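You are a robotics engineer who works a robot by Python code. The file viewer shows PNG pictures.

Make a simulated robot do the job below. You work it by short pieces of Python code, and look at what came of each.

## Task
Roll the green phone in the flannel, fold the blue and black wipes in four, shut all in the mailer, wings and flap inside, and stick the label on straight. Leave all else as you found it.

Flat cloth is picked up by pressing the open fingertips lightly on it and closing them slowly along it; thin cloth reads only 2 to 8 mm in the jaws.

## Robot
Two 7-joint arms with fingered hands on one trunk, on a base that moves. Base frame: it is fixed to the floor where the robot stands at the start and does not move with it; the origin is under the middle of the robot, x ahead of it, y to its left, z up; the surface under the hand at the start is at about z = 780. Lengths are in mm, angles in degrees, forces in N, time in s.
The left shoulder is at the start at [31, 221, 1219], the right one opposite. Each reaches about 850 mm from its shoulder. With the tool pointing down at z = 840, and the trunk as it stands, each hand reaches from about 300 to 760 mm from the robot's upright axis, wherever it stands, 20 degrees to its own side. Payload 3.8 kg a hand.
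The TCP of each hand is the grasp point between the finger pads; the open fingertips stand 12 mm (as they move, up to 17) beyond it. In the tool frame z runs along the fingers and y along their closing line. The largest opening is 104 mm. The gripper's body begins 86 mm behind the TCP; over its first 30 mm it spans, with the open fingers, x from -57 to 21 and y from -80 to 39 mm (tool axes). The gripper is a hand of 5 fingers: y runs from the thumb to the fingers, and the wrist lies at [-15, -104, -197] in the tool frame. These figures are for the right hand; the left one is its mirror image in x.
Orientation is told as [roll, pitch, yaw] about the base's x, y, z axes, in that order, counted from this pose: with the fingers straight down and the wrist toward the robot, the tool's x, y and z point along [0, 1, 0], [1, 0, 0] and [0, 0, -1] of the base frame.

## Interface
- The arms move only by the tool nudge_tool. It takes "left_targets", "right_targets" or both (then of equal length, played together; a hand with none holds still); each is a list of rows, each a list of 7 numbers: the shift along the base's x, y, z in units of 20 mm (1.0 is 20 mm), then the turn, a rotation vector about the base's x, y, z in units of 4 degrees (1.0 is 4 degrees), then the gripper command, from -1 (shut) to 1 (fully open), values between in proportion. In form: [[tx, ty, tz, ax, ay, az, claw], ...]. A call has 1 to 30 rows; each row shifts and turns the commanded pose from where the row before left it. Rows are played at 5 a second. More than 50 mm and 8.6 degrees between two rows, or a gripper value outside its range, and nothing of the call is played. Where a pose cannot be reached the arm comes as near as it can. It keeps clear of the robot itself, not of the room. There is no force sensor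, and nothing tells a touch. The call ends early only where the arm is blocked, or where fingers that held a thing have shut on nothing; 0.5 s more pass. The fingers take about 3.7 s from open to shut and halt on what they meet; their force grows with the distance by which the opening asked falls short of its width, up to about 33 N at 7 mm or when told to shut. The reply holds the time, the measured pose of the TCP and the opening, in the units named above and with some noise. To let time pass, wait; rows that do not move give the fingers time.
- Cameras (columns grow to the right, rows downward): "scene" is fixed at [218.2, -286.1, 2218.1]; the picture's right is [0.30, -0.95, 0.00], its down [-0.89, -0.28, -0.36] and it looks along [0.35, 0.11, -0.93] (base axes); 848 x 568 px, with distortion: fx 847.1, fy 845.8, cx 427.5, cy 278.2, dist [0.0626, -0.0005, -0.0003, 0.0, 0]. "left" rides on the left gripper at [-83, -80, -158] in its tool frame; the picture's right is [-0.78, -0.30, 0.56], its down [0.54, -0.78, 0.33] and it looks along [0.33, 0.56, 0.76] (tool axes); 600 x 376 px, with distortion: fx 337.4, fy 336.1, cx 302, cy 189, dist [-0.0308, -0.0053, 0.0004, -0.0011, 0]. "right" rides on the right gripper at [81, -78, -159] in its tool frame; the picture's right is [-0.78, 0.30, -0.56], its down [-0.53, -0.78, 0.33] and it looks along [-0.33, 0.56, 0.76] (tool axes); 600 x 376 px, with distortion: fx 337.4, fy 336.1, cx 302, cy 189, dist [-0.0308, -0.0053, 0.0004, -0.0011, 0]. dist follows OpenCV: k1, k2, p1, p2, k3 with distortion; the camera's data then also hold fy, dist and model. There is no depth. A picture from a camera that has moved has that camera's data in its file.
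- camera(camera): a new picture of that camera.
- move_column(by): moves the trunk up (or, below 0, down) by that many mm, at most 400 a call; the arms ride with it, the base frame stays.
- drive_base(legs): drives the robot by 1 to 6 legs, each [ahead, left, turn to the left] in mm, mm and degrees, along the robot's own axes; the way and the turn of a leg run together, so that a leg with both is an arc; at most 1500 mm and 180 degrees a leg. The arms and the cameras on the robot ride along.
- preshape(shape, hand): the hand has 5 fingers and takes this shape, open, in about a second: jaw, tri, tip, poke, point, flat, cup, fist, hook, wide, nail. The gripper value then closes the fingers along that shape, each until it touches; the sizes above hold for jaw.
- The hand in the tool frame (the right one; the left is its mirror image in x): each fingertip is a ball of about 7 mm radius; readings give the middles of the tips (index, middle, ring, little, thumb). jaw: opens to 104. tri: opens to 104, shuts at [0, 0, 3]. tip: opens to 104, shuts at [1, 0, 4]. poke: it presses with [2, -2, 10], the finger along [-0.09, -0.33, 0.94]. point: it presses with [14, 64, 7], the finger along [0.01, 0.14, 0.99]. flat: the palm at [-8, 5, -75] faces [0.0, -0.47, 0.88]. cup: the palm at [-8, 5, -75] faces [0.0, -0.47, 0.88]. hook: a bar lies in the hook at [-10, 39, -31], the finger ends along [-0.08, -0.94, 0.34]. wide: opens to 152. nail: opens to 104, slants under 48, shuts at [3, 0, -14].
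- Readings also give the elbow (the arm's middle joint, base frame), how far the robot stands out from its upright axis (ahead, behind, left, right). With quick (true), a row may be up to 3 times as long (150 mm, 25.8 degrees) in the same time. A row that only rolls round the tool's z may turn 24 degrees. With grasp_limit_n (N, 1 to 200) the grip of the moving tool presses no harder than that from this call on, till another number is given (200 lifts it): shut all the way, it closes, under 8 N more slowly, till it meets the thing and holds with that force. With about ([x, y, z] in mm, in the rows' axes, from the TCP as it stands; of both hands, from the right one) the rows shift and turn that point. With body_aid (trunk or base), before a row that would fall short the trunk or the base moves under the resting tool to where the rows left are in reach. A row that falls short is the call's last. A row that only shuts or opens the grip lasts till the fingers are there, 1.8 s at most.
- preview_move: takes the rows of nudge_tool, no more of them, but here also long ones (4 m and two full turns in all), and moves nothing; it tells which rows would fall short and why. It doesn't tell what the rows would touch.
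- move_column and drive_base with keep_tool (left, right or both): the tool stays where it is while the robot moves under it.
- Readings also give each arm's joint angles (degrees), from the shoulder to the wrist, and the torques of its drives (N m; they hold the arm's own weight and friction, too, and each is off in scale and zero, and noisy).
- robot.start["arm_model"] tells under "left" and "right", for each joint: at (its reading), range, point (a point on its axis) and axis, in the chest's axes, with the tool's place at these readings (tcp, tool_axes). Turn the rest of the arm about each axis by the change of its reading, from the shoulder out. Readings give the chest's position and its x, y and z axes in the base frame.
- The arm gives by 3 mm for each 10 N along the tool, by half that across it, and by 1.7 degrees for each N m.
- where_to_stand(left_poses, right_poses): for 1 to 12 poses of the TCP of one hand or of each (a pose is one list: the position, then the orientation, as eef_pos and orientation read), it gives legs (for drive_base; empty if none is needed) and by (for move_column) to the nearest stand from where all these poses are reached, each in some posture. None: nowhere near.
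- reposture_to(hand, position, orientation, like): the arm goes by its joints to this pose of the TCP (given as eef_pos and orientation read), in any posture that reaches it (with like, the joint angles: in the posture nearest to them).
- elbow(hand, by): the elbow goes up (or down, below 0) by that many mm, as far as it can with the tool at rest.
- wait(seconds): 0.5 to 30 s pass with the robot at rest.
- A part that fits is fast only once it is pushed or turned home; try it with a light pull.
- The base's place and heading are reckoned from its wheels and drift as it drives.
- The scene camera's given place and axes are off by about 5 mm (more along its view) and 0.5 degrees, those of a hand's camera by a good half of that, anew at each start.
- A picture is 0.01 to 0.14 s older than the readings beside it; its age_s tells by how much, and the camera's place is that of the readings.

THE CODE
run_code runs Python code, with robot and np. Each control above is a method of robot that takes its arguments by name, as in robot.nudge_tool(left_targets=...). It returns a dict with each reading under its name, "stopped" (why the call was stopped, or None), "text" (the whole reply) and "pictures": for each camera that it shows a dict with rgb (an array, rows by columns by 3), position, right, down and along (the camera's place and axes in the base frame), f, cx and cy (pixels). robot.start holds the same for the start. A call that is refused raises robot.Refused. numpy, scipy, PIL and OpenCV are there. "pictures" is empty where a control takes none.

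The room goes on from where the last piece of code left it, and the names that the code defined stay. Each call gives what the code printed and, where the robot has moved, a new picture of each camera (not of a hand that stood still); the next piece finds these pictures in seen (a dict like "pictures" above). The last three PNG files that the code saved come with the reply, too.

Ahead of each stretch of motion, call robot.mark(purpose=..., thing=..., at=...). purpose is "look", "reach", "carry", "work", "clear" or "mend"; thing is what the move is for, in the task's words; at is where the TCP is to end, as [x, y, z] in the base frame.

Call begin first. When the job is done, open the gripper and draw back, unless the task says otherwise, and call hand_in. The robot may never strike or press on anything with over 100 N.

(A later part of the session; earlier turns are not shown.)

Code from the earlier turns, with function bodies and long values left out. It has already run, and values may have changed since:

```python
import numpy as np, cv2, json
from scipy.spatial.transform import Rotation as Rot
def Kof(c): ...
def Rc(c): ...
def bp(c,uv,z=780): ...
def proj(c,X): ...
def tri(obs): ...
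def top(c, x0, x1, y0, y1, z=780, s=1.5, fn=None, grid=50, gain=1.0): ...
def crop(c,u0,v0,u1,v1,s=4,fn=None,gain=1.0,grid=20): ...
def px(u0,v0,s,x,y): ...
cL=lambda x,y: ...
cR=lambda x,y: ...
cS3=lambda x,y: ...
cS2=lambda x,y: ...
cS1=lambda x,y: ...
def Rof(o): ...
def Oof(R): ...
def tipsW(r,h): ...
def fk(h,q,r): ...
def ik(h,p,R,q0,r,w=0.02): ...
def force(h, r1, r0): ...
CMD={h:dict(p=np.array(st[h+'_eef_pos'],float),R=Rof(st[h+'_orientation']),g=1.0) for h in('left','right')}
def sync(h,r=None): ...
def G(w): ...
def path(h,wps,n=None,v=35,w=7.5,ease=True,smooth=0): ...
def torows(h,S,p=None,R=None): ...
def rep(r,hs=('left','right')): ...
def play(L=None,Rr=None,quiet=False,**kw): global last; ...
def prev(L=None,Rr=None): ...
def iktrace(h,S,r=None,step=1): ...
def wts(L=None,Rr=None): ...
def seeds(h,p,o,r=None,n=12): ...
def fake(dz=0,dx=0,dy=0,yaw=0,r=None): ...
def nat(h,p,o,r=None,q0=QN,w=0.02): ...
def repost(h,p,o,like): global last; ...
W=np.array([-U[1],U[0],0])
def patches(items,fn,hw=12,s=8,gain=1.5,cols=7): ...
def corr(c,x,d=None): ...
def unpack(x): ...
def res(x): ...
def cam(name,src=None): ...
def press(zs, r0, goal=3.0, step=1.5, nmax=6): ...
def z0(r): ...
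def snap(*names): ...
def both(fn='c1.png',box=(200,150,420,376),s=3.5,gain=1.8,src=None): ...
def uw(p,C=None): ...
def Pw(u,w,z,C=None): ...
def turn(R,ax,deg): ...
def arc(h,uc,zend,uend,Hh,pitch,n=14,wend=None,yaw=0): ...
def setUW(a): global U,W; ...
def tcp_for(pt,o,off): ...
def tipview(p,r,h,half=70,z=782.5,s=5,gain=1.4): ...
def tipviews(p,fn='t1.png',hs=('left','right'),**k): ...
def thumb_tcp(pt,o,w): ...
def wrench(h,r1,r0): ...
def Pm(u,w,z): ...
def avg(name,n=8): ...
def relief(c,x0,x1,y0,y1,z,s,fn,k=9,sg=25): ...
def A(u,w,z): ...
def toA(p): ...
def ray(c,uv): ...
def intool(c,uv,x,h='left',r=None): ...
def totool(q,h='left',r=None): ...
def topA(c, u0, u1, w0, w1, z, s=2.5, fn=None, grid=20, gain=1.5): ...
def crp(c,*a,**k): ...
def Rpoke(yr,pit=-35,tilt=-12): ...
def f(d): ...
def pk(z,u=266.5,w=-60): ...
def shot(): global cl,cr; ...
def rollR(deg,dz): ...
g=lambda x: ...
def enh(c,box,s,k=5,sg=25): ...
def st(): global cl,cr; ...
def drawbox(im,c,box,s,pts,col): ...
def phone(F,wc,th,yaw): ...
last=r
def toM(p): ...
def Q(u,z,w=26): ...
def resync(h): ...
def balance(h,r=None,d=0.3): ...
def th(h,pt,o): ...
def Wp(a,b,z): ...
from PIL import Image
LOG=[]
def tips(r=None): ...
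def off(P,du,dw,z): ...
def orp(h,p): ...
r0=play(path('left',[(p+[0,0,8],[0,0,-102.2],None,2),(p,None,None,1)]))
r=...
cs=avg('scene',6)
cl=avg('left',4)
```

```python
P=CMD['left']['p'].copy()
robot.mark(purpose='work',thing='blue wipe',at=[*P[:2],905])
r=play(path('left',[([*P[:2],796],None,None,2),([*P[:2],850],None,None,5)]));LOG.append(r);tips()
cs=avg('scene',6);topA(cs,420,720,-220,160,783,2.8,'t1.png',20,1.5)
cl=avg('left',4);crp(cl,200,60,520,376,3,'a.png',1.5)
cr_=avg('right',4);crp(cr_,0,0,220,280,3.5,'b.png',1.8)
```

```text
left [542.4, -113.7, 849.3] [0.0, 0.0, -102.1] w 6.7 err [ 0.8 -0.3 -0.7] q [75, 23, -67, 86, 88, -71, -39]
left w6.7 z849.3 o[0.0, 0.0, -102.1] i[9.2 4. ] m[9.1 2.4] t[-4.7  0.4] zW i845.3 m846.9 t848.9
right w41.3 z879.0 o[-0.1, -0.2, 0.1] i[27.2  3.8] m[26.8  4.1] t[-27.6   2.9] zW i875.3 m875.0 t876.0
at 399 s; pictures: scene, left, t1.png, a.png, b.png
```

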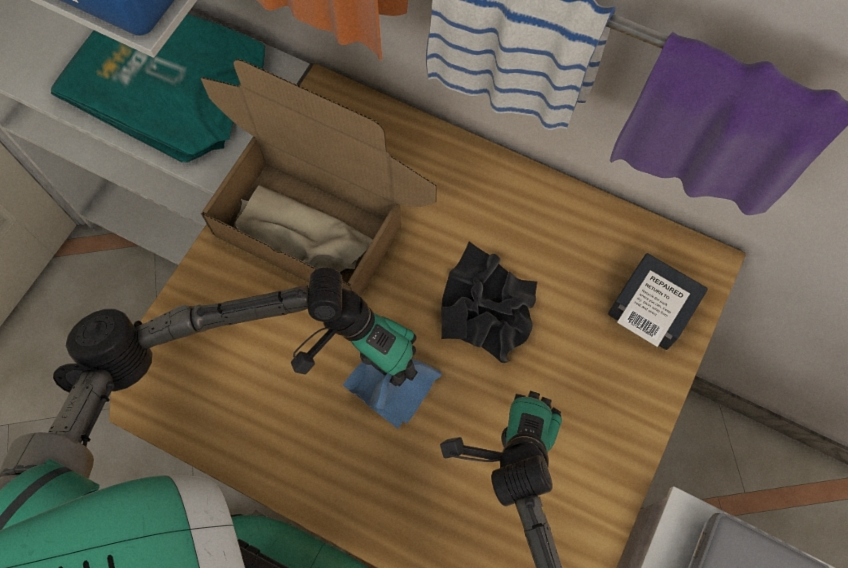

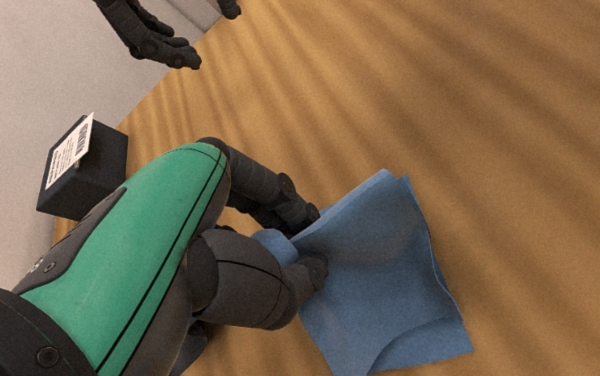

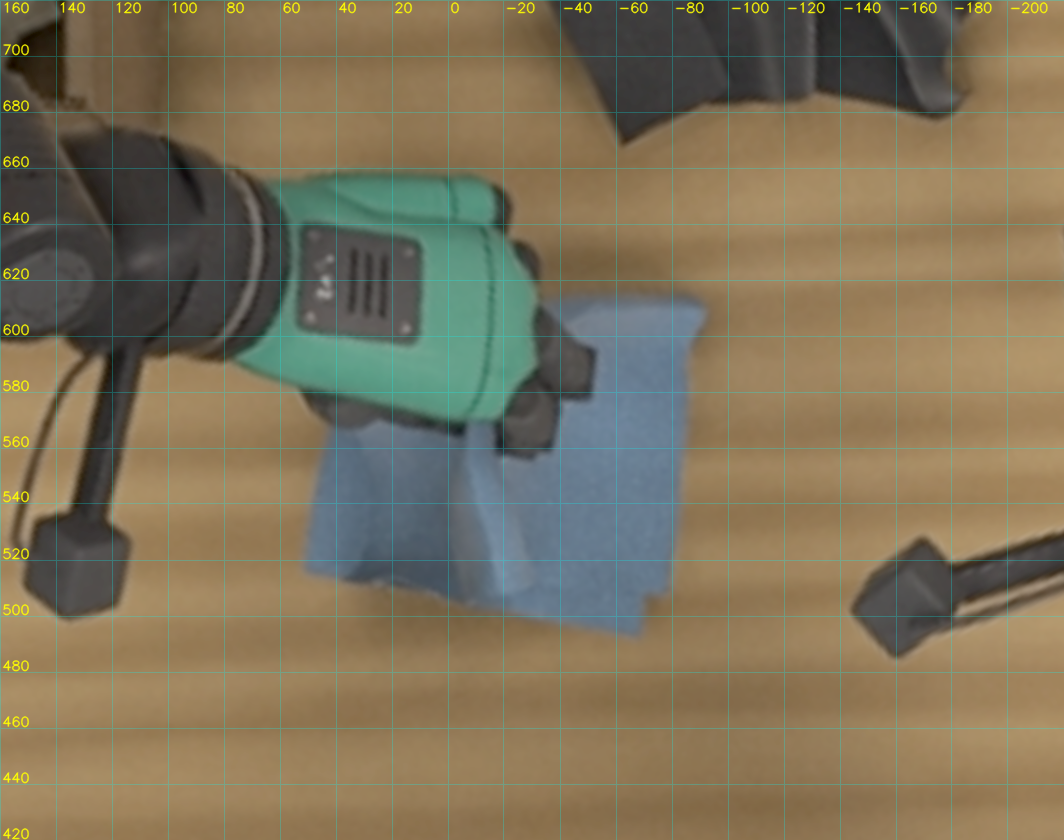

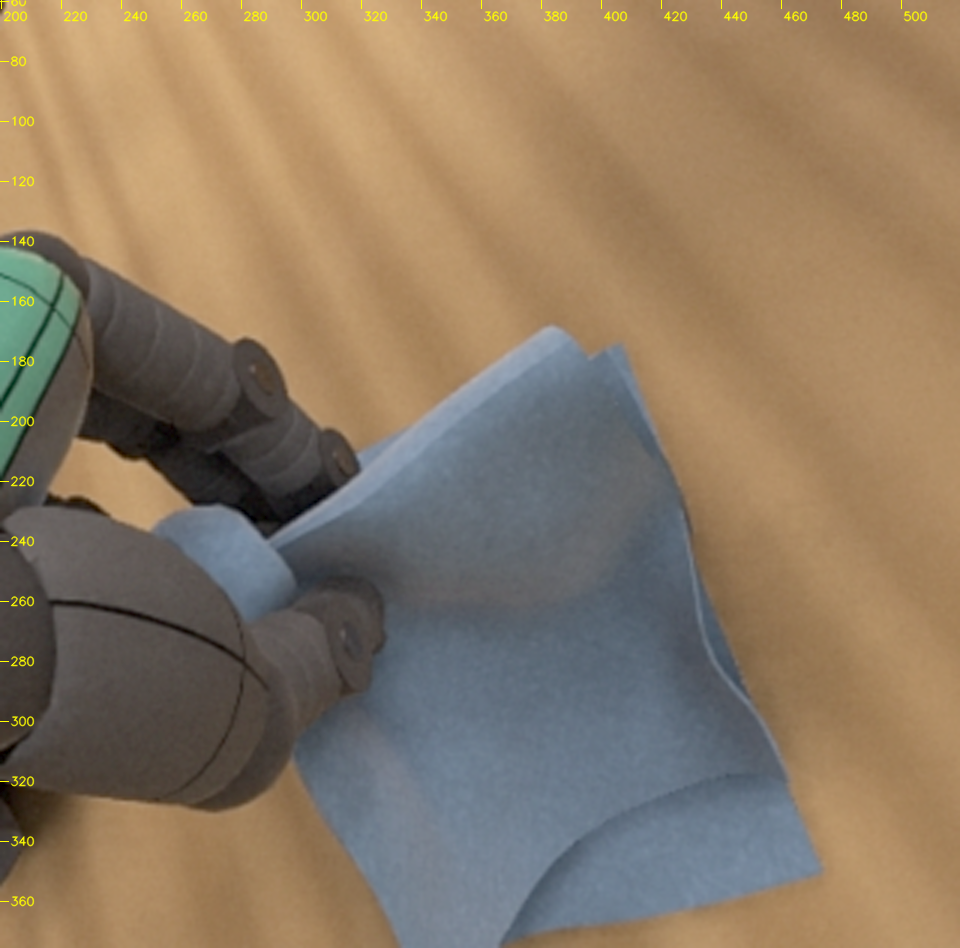

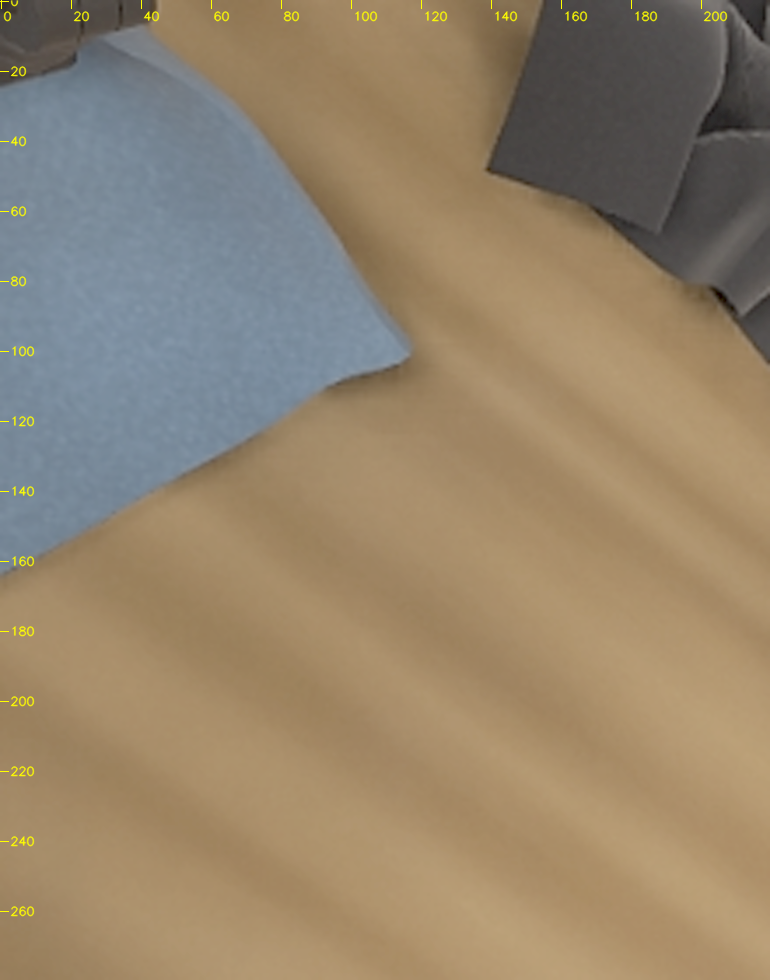

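```python
robot.mark(purpose='carry',thing='blue wipe',at=A(565,40,950).tolist())
L=path('left',[([*P[:2],905],None,None,5),(A(565,40,950),[0,0,-60],None,8)],smooth=1)
r=prev(L,None)
if 'every row' in r['text']:
    r=play(L);LOG.append(r);tips()
    cs=avg('scene',8);crp(cs,240,270,440,430,5,'s.png',1.8)
    cl=avg('left',4);crp(cl,200,100,520,376,3,'a.png',1.5)
    cr_=avg('right',4);Image.fromarray(np.clip(cr_['rgb']*1.4,0,255).astype(np.uint8)).save('b.png')
```

```text
every row is in reach
left fingertips at the last pose, as now bent (base frame): [[562.0, -69.0, 946.0], [576.0, -60.0, 947.0], [584.0, -39.0, 1015.0], [593.0, -33.0, 1019.0], [561.0, -53.0, 949.0]]
left [564.9, -56.6, 949.5] [-0.1, -0.2, -60.1] w 6.7 err [ 1.2 -0.8 -0.5] q [83, 37, -63, 107, 71, -73, 14]
left w6.7 z949.5 o[-0.1, -0.2, -60.1] i[9.2 4. ] m[9.1 2.4] t[-4.7  0.4] zW i945.5 m947.1 t949.1
right w41.3 z879.0 o[-0.1, -0.2, 0.1] i[27.2  3.8] m[26.8  4.1] t[-27.6   2.9] zW i875.3 m875.0 t876.0
at 403 s; pictures: scene, left, s.png, a.png, b.png
```

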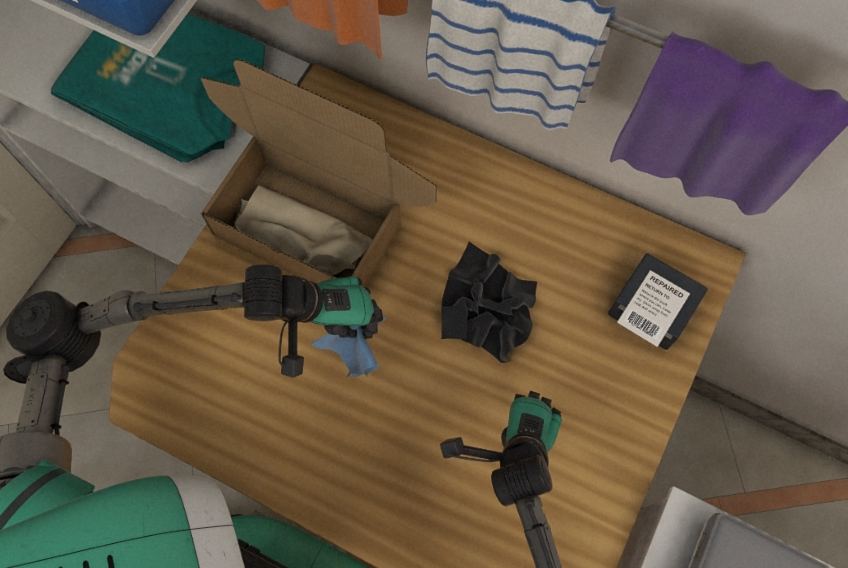

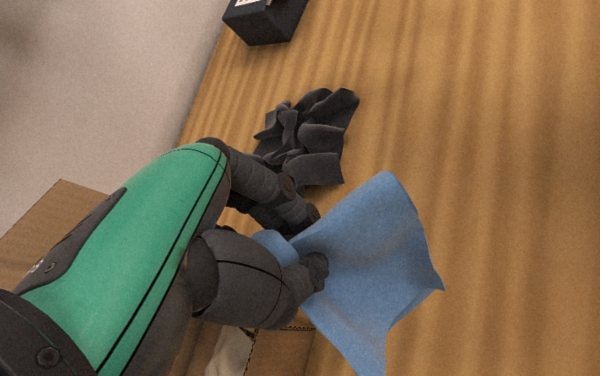

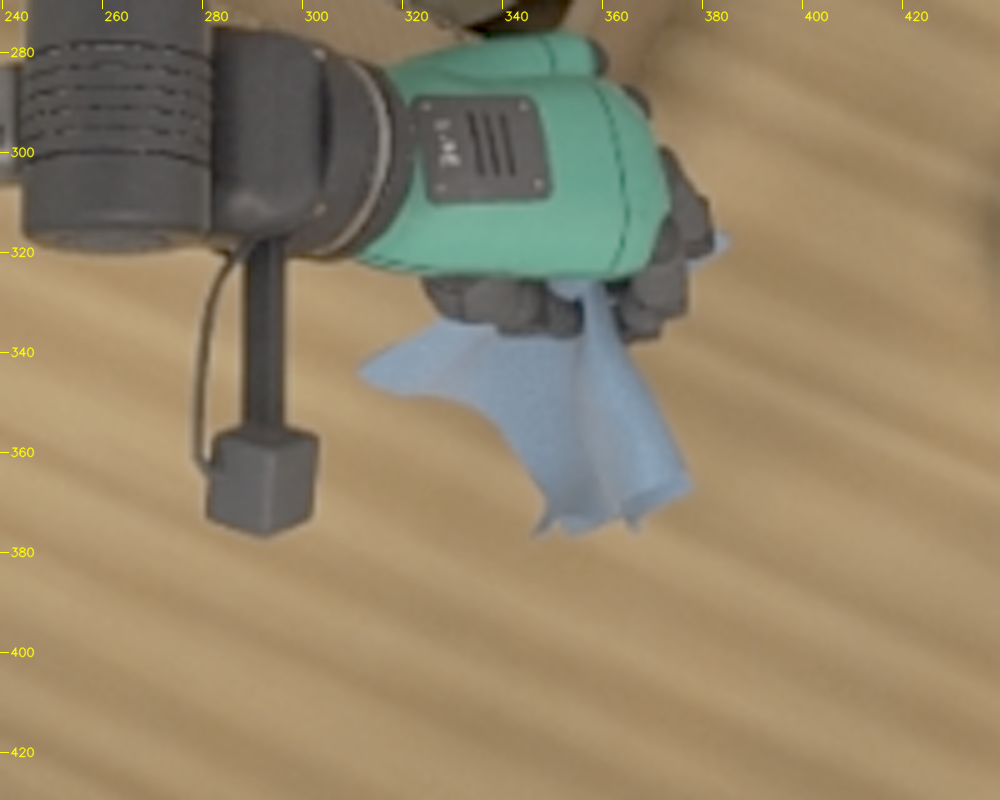

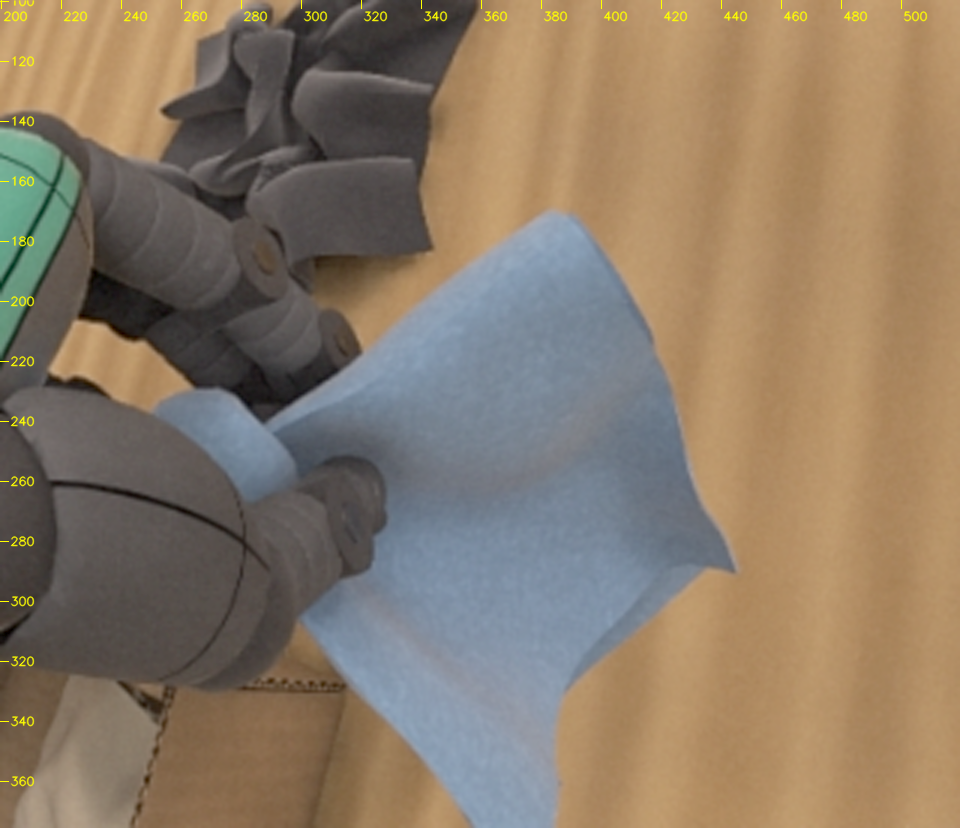

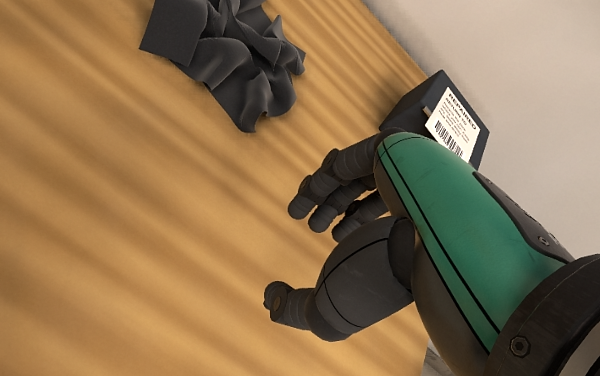

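```python
yM=-9.64
def oM(p,y=0): return Rot.from_rotvec(np.radians(p)*W).as_matrix()@Rof([0,0,yM+y])
L=path('left',[(Pm(-80,-60,950),oM(0,-22),None,5),(Pm(-68,70,935),oM(0),None,5)],smooth=1)
L2=[[Pm(a,70,z),oM(p),-1] for a,z,p in[(-20,925,0),(20,905,0),(60,875,-3),(95,848,-7),(115,832,-10)]]
r=prev(L+L2,None)
if 'every row' in r['text']:
    robot.mark(purpose='carry',thing='blue wipe',at=Pm(115,70,832).tolist())
    r=play(L);LOG.append(r);tips()
    cs=avg('scene',8);crp(cs,150,180,350,360,5,'s.png',1.8)
    cl=avg('left',4);crp(cl,200,100,520,376,3,'a.png',1.5)
```

```text
every row is in reach
left fingertips at the last pose, as now bent (base frame): [[824.0, 179.0, 829.0], [826.0, 195.0, 830.0], [803.0, 216.0, 895.0], [804.0, 228.0, 899.0], [810.0, 188.0, 830.0]]
left [634.4, 219.6, 933.9] [-0.1, 0.2, -9.6] w 6.7 err [ 0.  -0.5 -1.1] q [75, 73, -57, 115, 63, -71, 41]
left w6.7 z933.9 o[-0.1, 0.2, -9.6] i[9.2 4. ] m[8.7 2.5] t[-5.   1.4] zW i929.9 m931.4 t932.5
right w41.3 z879.1 o[-0.1, -0.2, 0.1] i[27.2  3.8] m[26.8  4.1] t[-27.6   2.9] zW i875.4 m875.1 t876.1
at 406 s; pictures: scene, left, s.png, a.png
```

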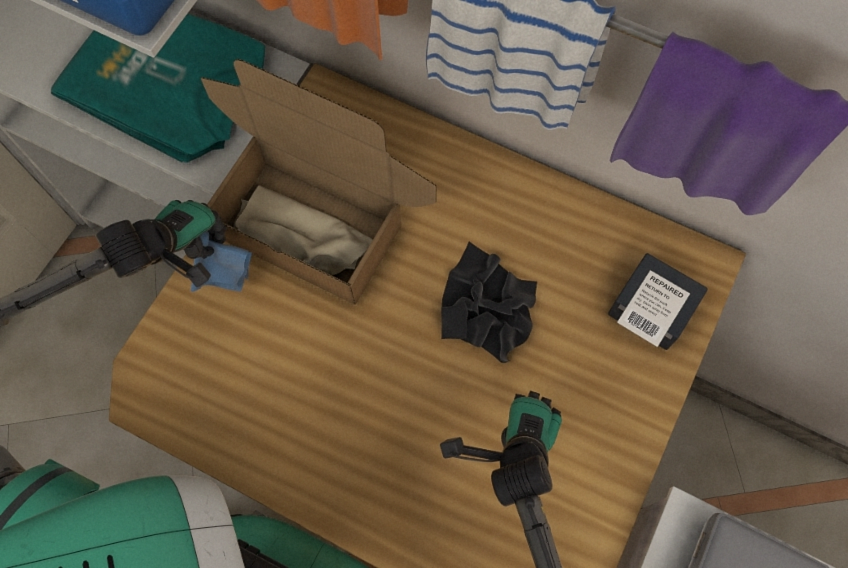

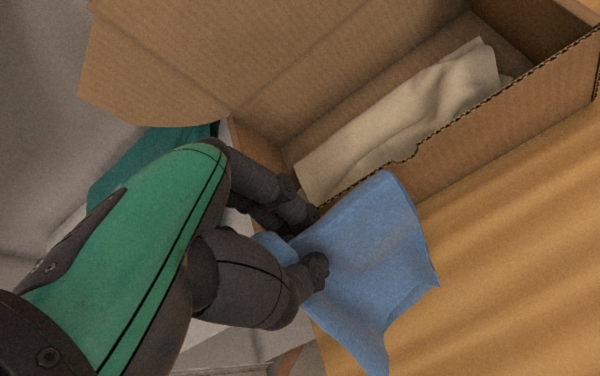

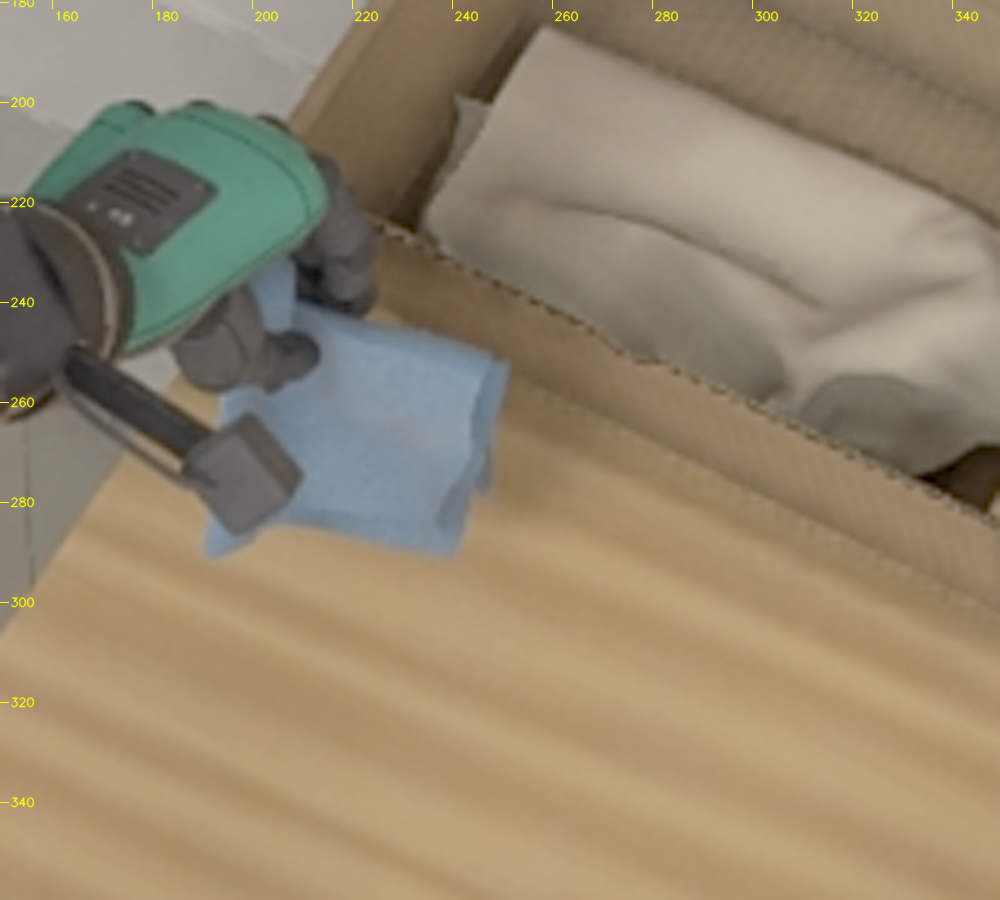

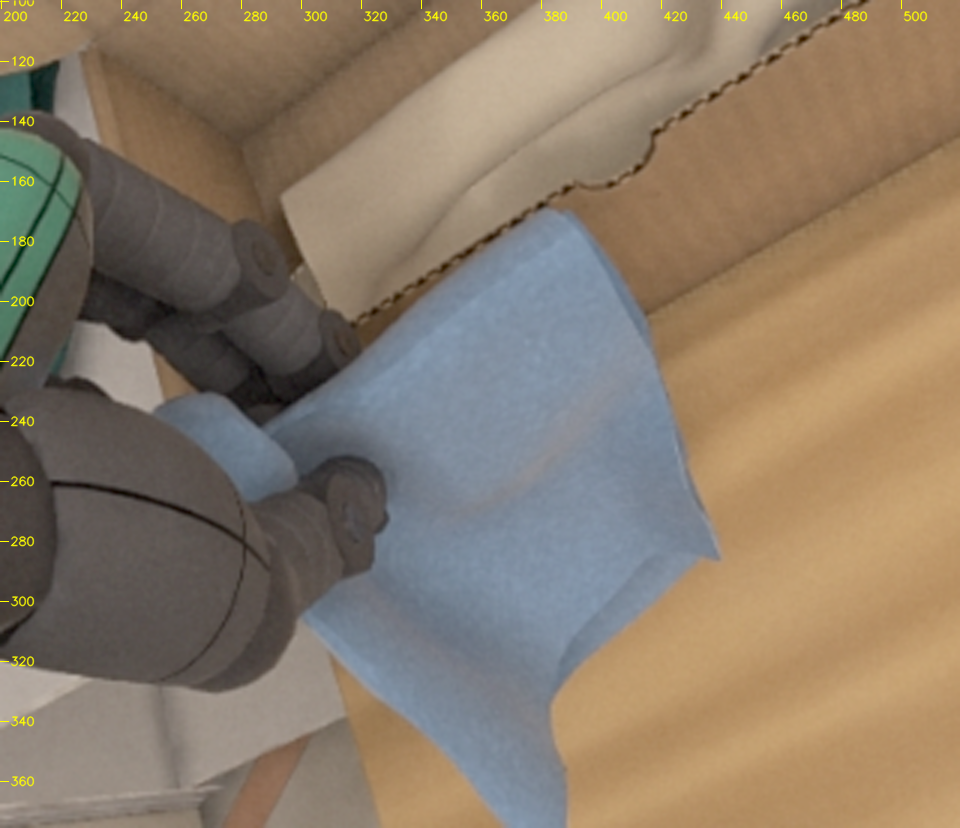

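```python
for n,a,b in[('crest end',(248,250),(384,170)),('top corner',(237,282),(439,286)),('inner corner',(241,290),(437,286))]:
    X,e=tri([(cs,a),(cl,b)]);print(n,toM(X),e)
print(toM(last['left_eef_pos']))
for z in(850,870,890):print('tube end',toM(bp(cs,(191,290),z)),'far flap corner',toM(bp(cs,(246,279),z)))
```

```text
crest end [-43.1  10.4 937.1] [2.7, 2.7]
top corner [-92.8  19.6 885.9] [7.4, 7.4]
inner corner [-81.8  33.3 813.2] [3.6, 3.6]
[-67.9  69.5 933.9]
tube end [-125.    94.6  850. ] far flap corner [-65.2  22.2 850. ]
tube end [-128.9   86.   870. ] far flap corner [-70.   14.6 870. ]
tube end [-132.8   77.3  890. ] far flap corner [-74.8   6.9 890. ]
at 406 s; pictures: none, as the robot has not moved
```

```python
L=path('left',[(Pm(a,70,z),oM(p),None,n) for a,z,p,n in[(-20,926,0,3),(20,908,0,3),(62,878,-3,3)]],smooth=1)
r=play(L);LOG.append(r);tips()
cs=avg('scene',8);crp(cs,170,150,370,330,5,'s.png',1.8)
cl=avg('left',4);crp(cl,200,100,560,376,2.7,'a.png',1.5)
```

```text
left [763.0, 197.3, 877.3] [0.2, -3.0, -9.8] w 6.7 err [ 0.5 -1.  -0.7] q [76, 51, -62, 83, 55, -61, 30]
left w6.7 z877.3 o[0.2, -3.0, -9.8] i[9.2 4. ] m[8.7 2.5] t[-5.   1.4] zW i873.8 m875.3 t875.6
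right w41.3 z879.1 o[-0.1, -0.2, 0.1] i[27.2  3.8] m[26.8  4.1] t[-27.6   2.9] zW i875.4 m875.1 t876.1
at 410 s; pictures: scene, left, s.png, a.png
```

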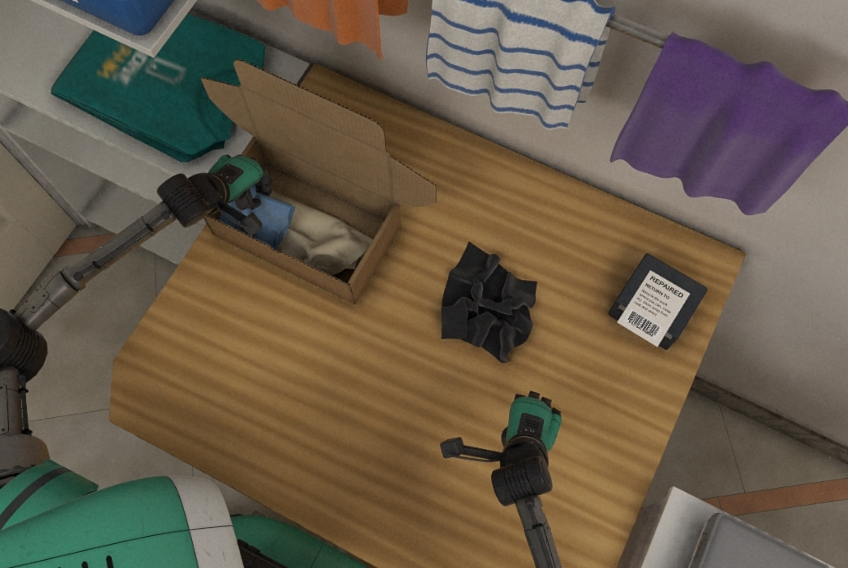

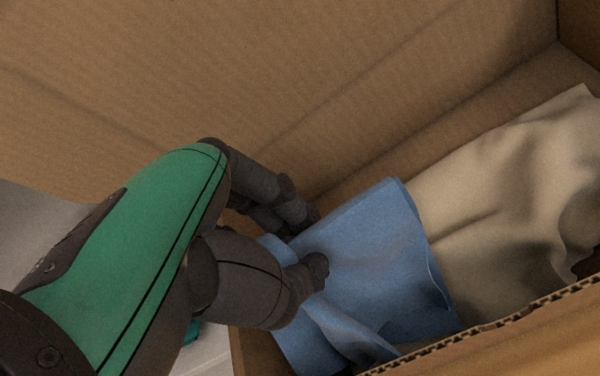

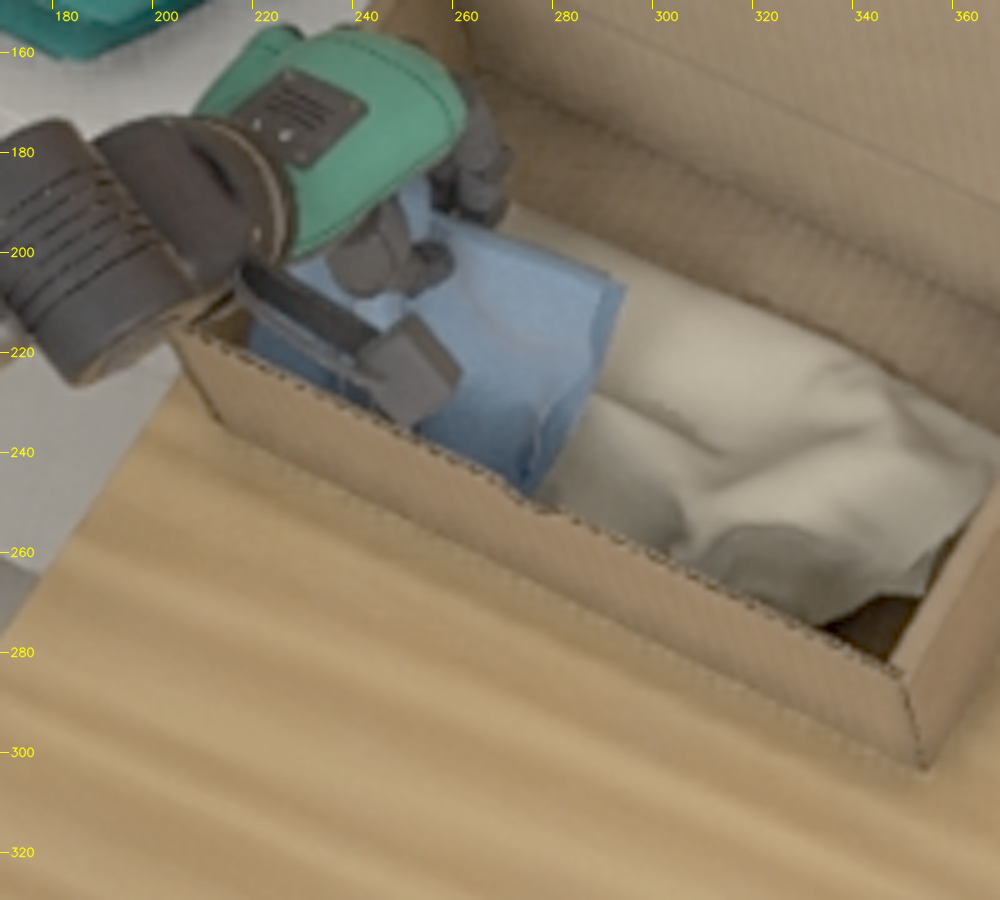

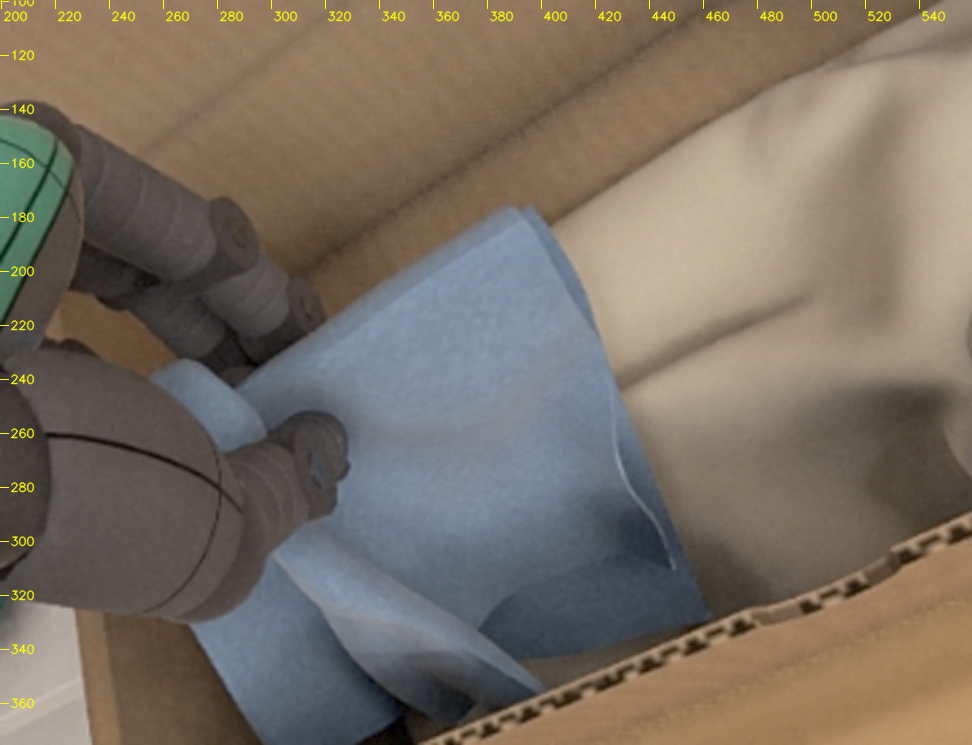

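```python
L=path('left',[(Pm(a,71,z),oM(p),None,n) for a,z,p,n in[(94,852,-6,3),(114,833,-9,3)]],smooth=1)
r=play(L);LOG.append(r);tips()
cs=avg('scene',8);crp(cs,170,130,370,310,5,'s.png',1.8)
cl=avg('left',4);crp(cl,200,100,560,376,2.7,'a.png',1.5)
```

```text
left [814.3, 190.0, 832.1] [0.0, -8.7, -9.6] w 6.4 err [ 0.3 -0.6 -0.9] q [75, 44, -64, 69, 50, -48, 28]
left w6.4 z832.1 o[0.0, -8.7, -9.6] i[9.2 4. ] m[8.7 2.5] t[-5.   1.4] zW i829.5 m830.9 t830.0
right w41.3 z879.1 o[-0.1, -0.2, 0.1] i[27.2  3.8] m[26.8  4.1] t[-27.6   2.9] zW i875.4 m875.1 t876.1
at 411 s; pictures: scene, left, s.png, a.png
```

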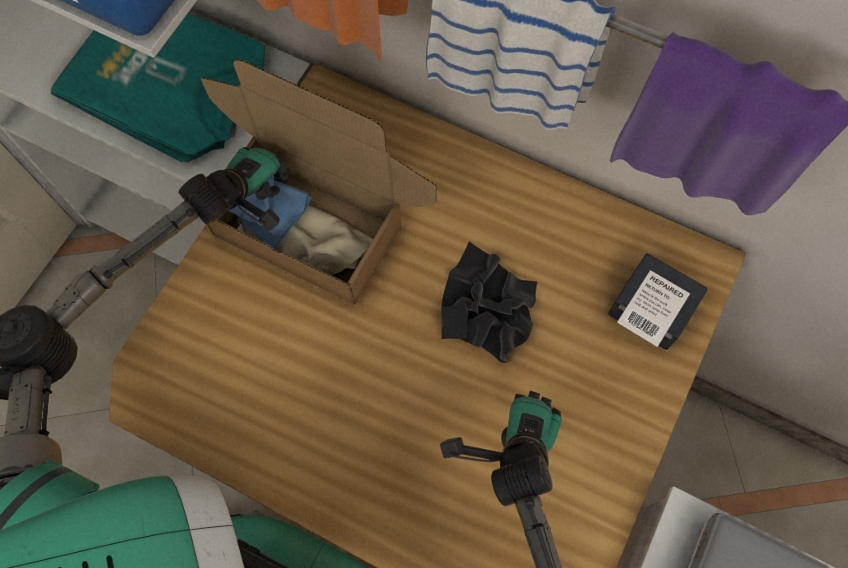

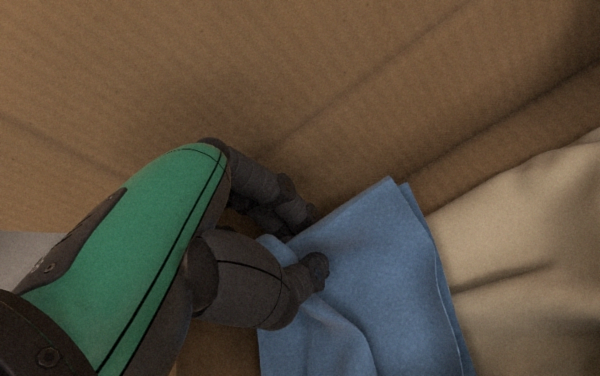

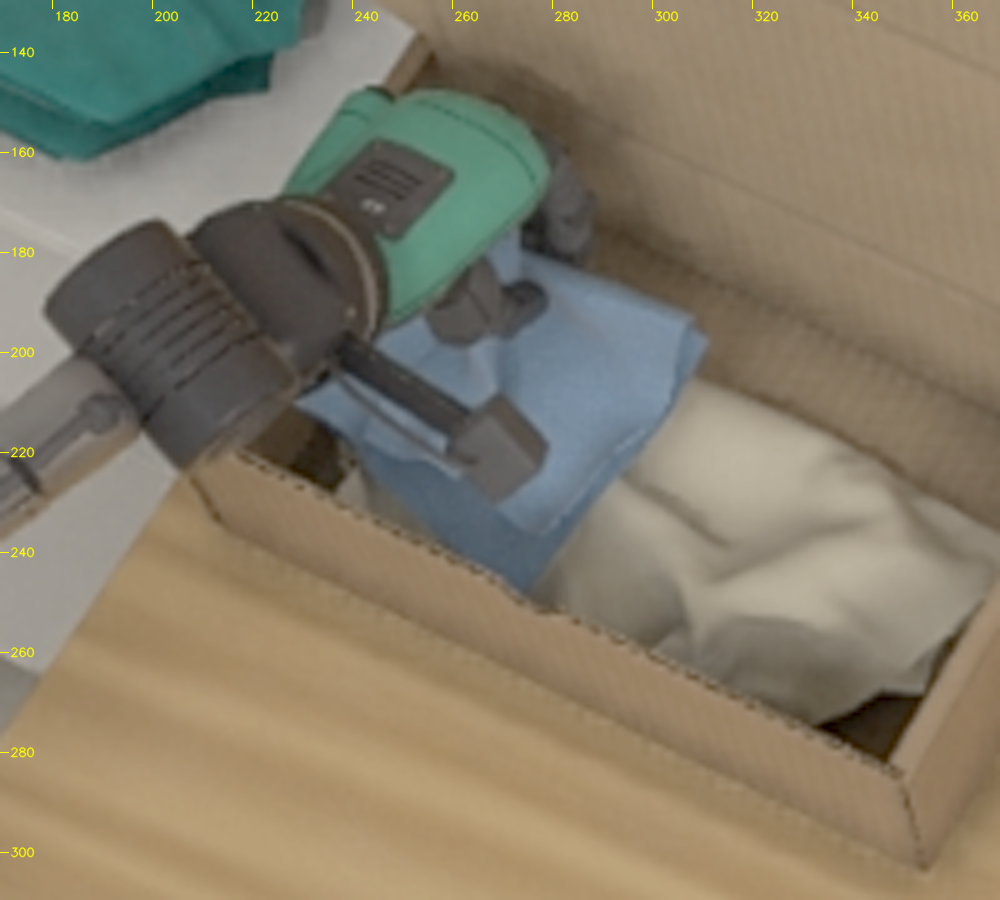

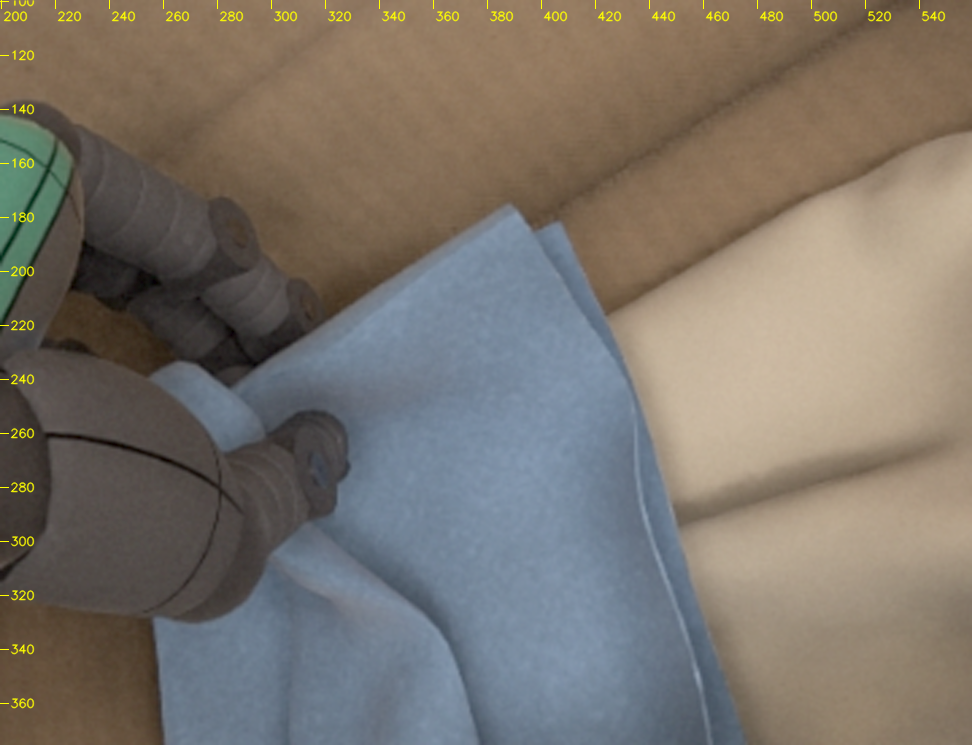

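```python
robot.mark(purpose='clear',thing='blue wipe',at=Pm(60,20,960).tolist())
L=path('left',[(Pm(113,71,830),oM(-11),G(24),3),(Pm(112,71,836),oM(-12),G(30),2),(Pm(108,71,880),oM(-12),G(32),3),(Pm(75,110,940),oM(-6),G(36),3)],smooth=0)
r=play(L);LOG.append(r)
cs=avg('scene',8);crp(cs,170,130,370,310,5,'s.png',1.8)
cl=avg('left',4);crp(cl,240,100,600,376,2.7,'a.png',1.5)
```

```text
left [782.6, 235.1, 939.9] [-0.3, -6.1, -9.5] w 34.6 err [ 0.5 -0.5 -0.1] q [81, 53, -58, 80, 60, -63, 23]
at 414 s; pictures: scene, left, s.png, a.png
```

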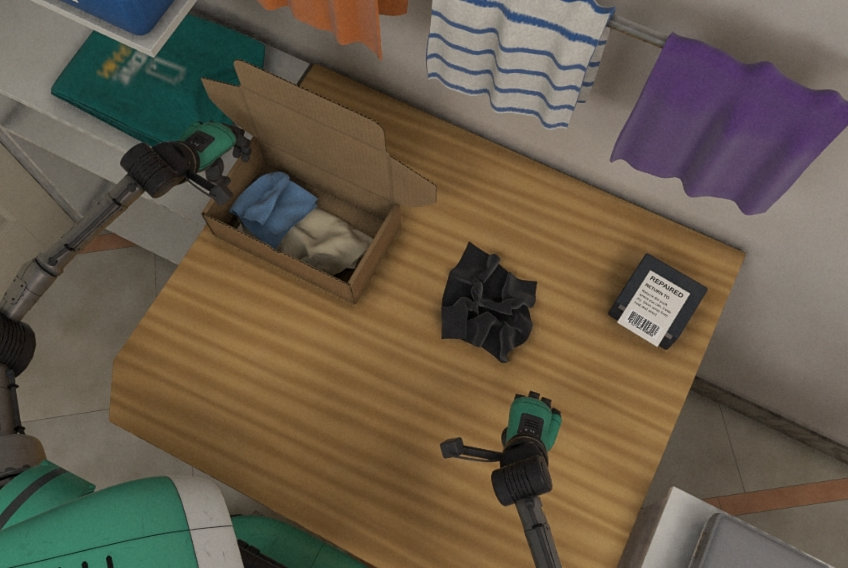

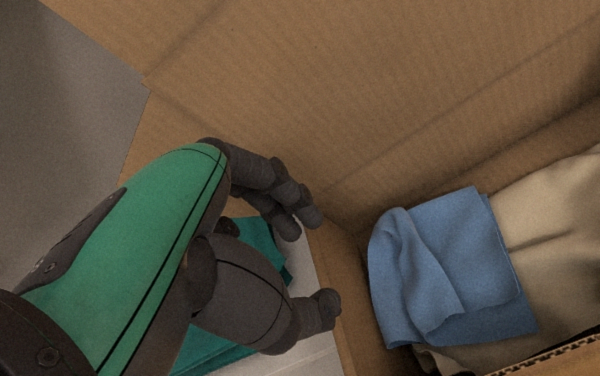

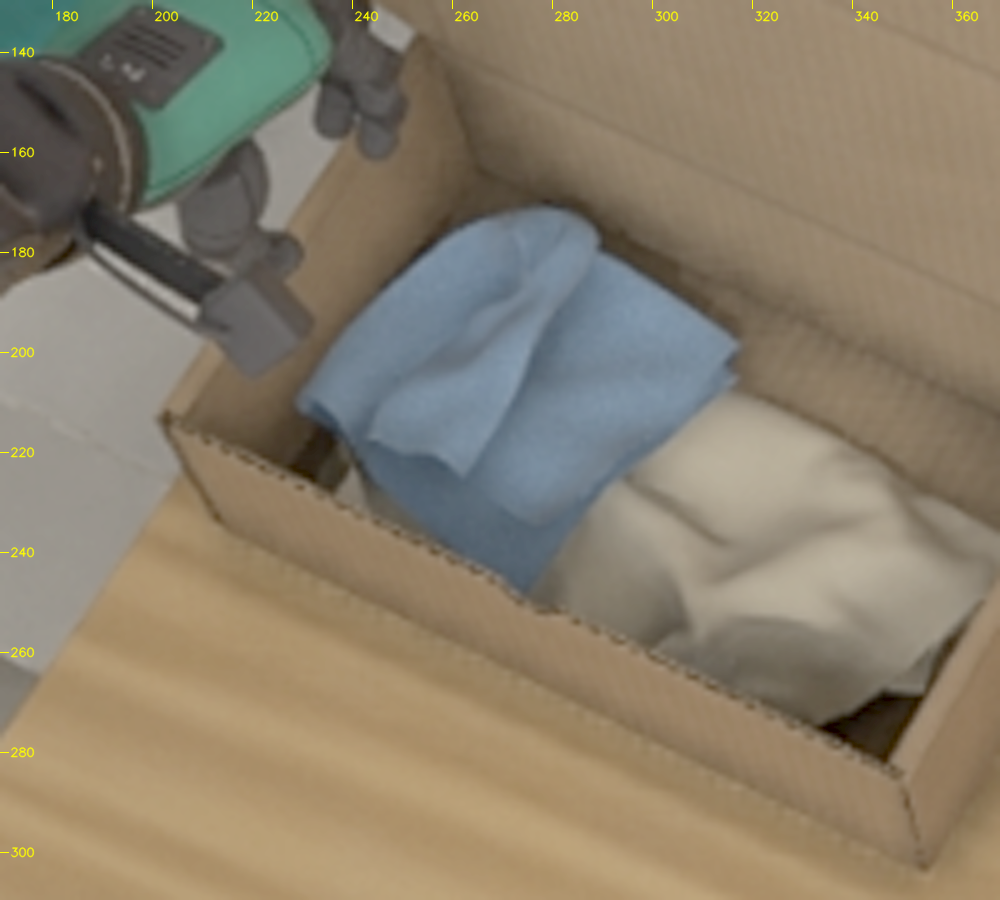

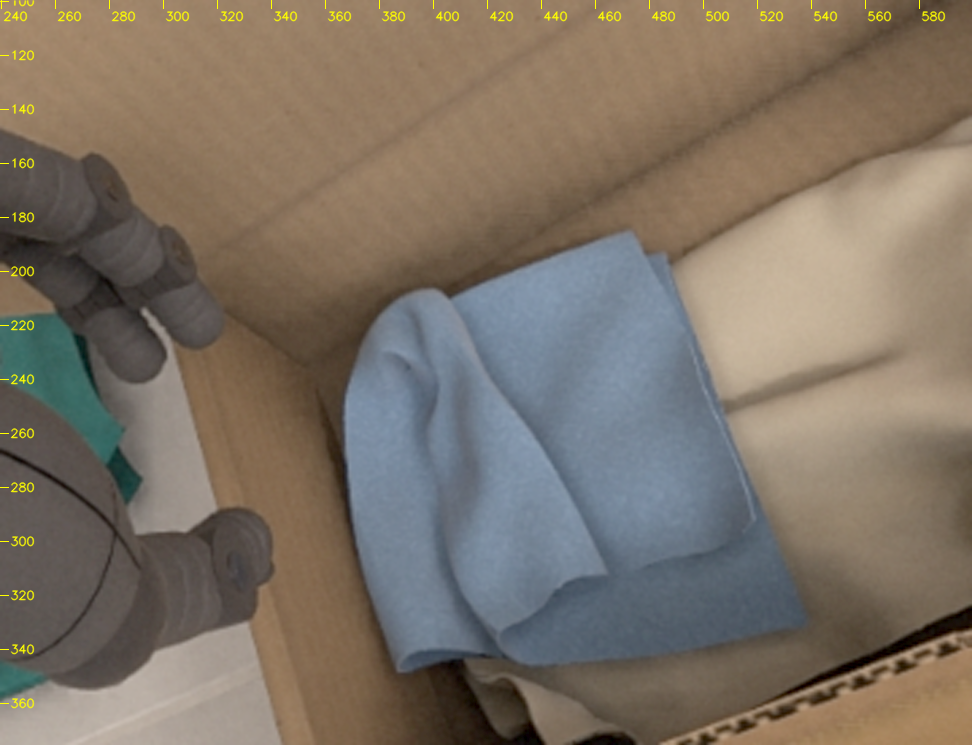

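```python
cs=avg('scene',12);cl=avg('left',8)
for n,b,a in[('crestR',(473,185),(318,199)),('crest2R',(487,194),(317,206)),('top corner',(519,293),(279,235)),('2nd corner',(539,332),(274,250)),('lap tip',(465,312),(263,224)),('lap left',(425,335),(244,217)),('tube end',(387,348),(229,211)),('lump',(398,207),(283,173))]:
    X,e=tri([(cs,a),(cl,b)]);print(n,toM(X),e)
crp(cl,350,170,560,370,5,'a.png',1.8)
topA(cl,650,840,220,410,815,5,'t1.png',20,1.8)
```

```text
crestR [143.7   7.  796.8] [1.1, 1.1]
crest2R [130.6   2.1 795.2] [1.3, 1.3]
top corner [ 41.6  25.5 820. ] [0.2, 0.2]
2nd corner [ 19.3  28.2 794. ] [0.3, 0.3]
lap tip [ 46.3  63.1 818.5] [1.2, 1.2]
lap left [ 38.   92.8 836.6] [0.1, 0.1]
tube end [ 44.8 133.4 810.7] [1.2, 1.2]
lump [140.6  70.9 840.4] [4.9, 4.9]
at 414 s; pictures: a.png, t1.png
```

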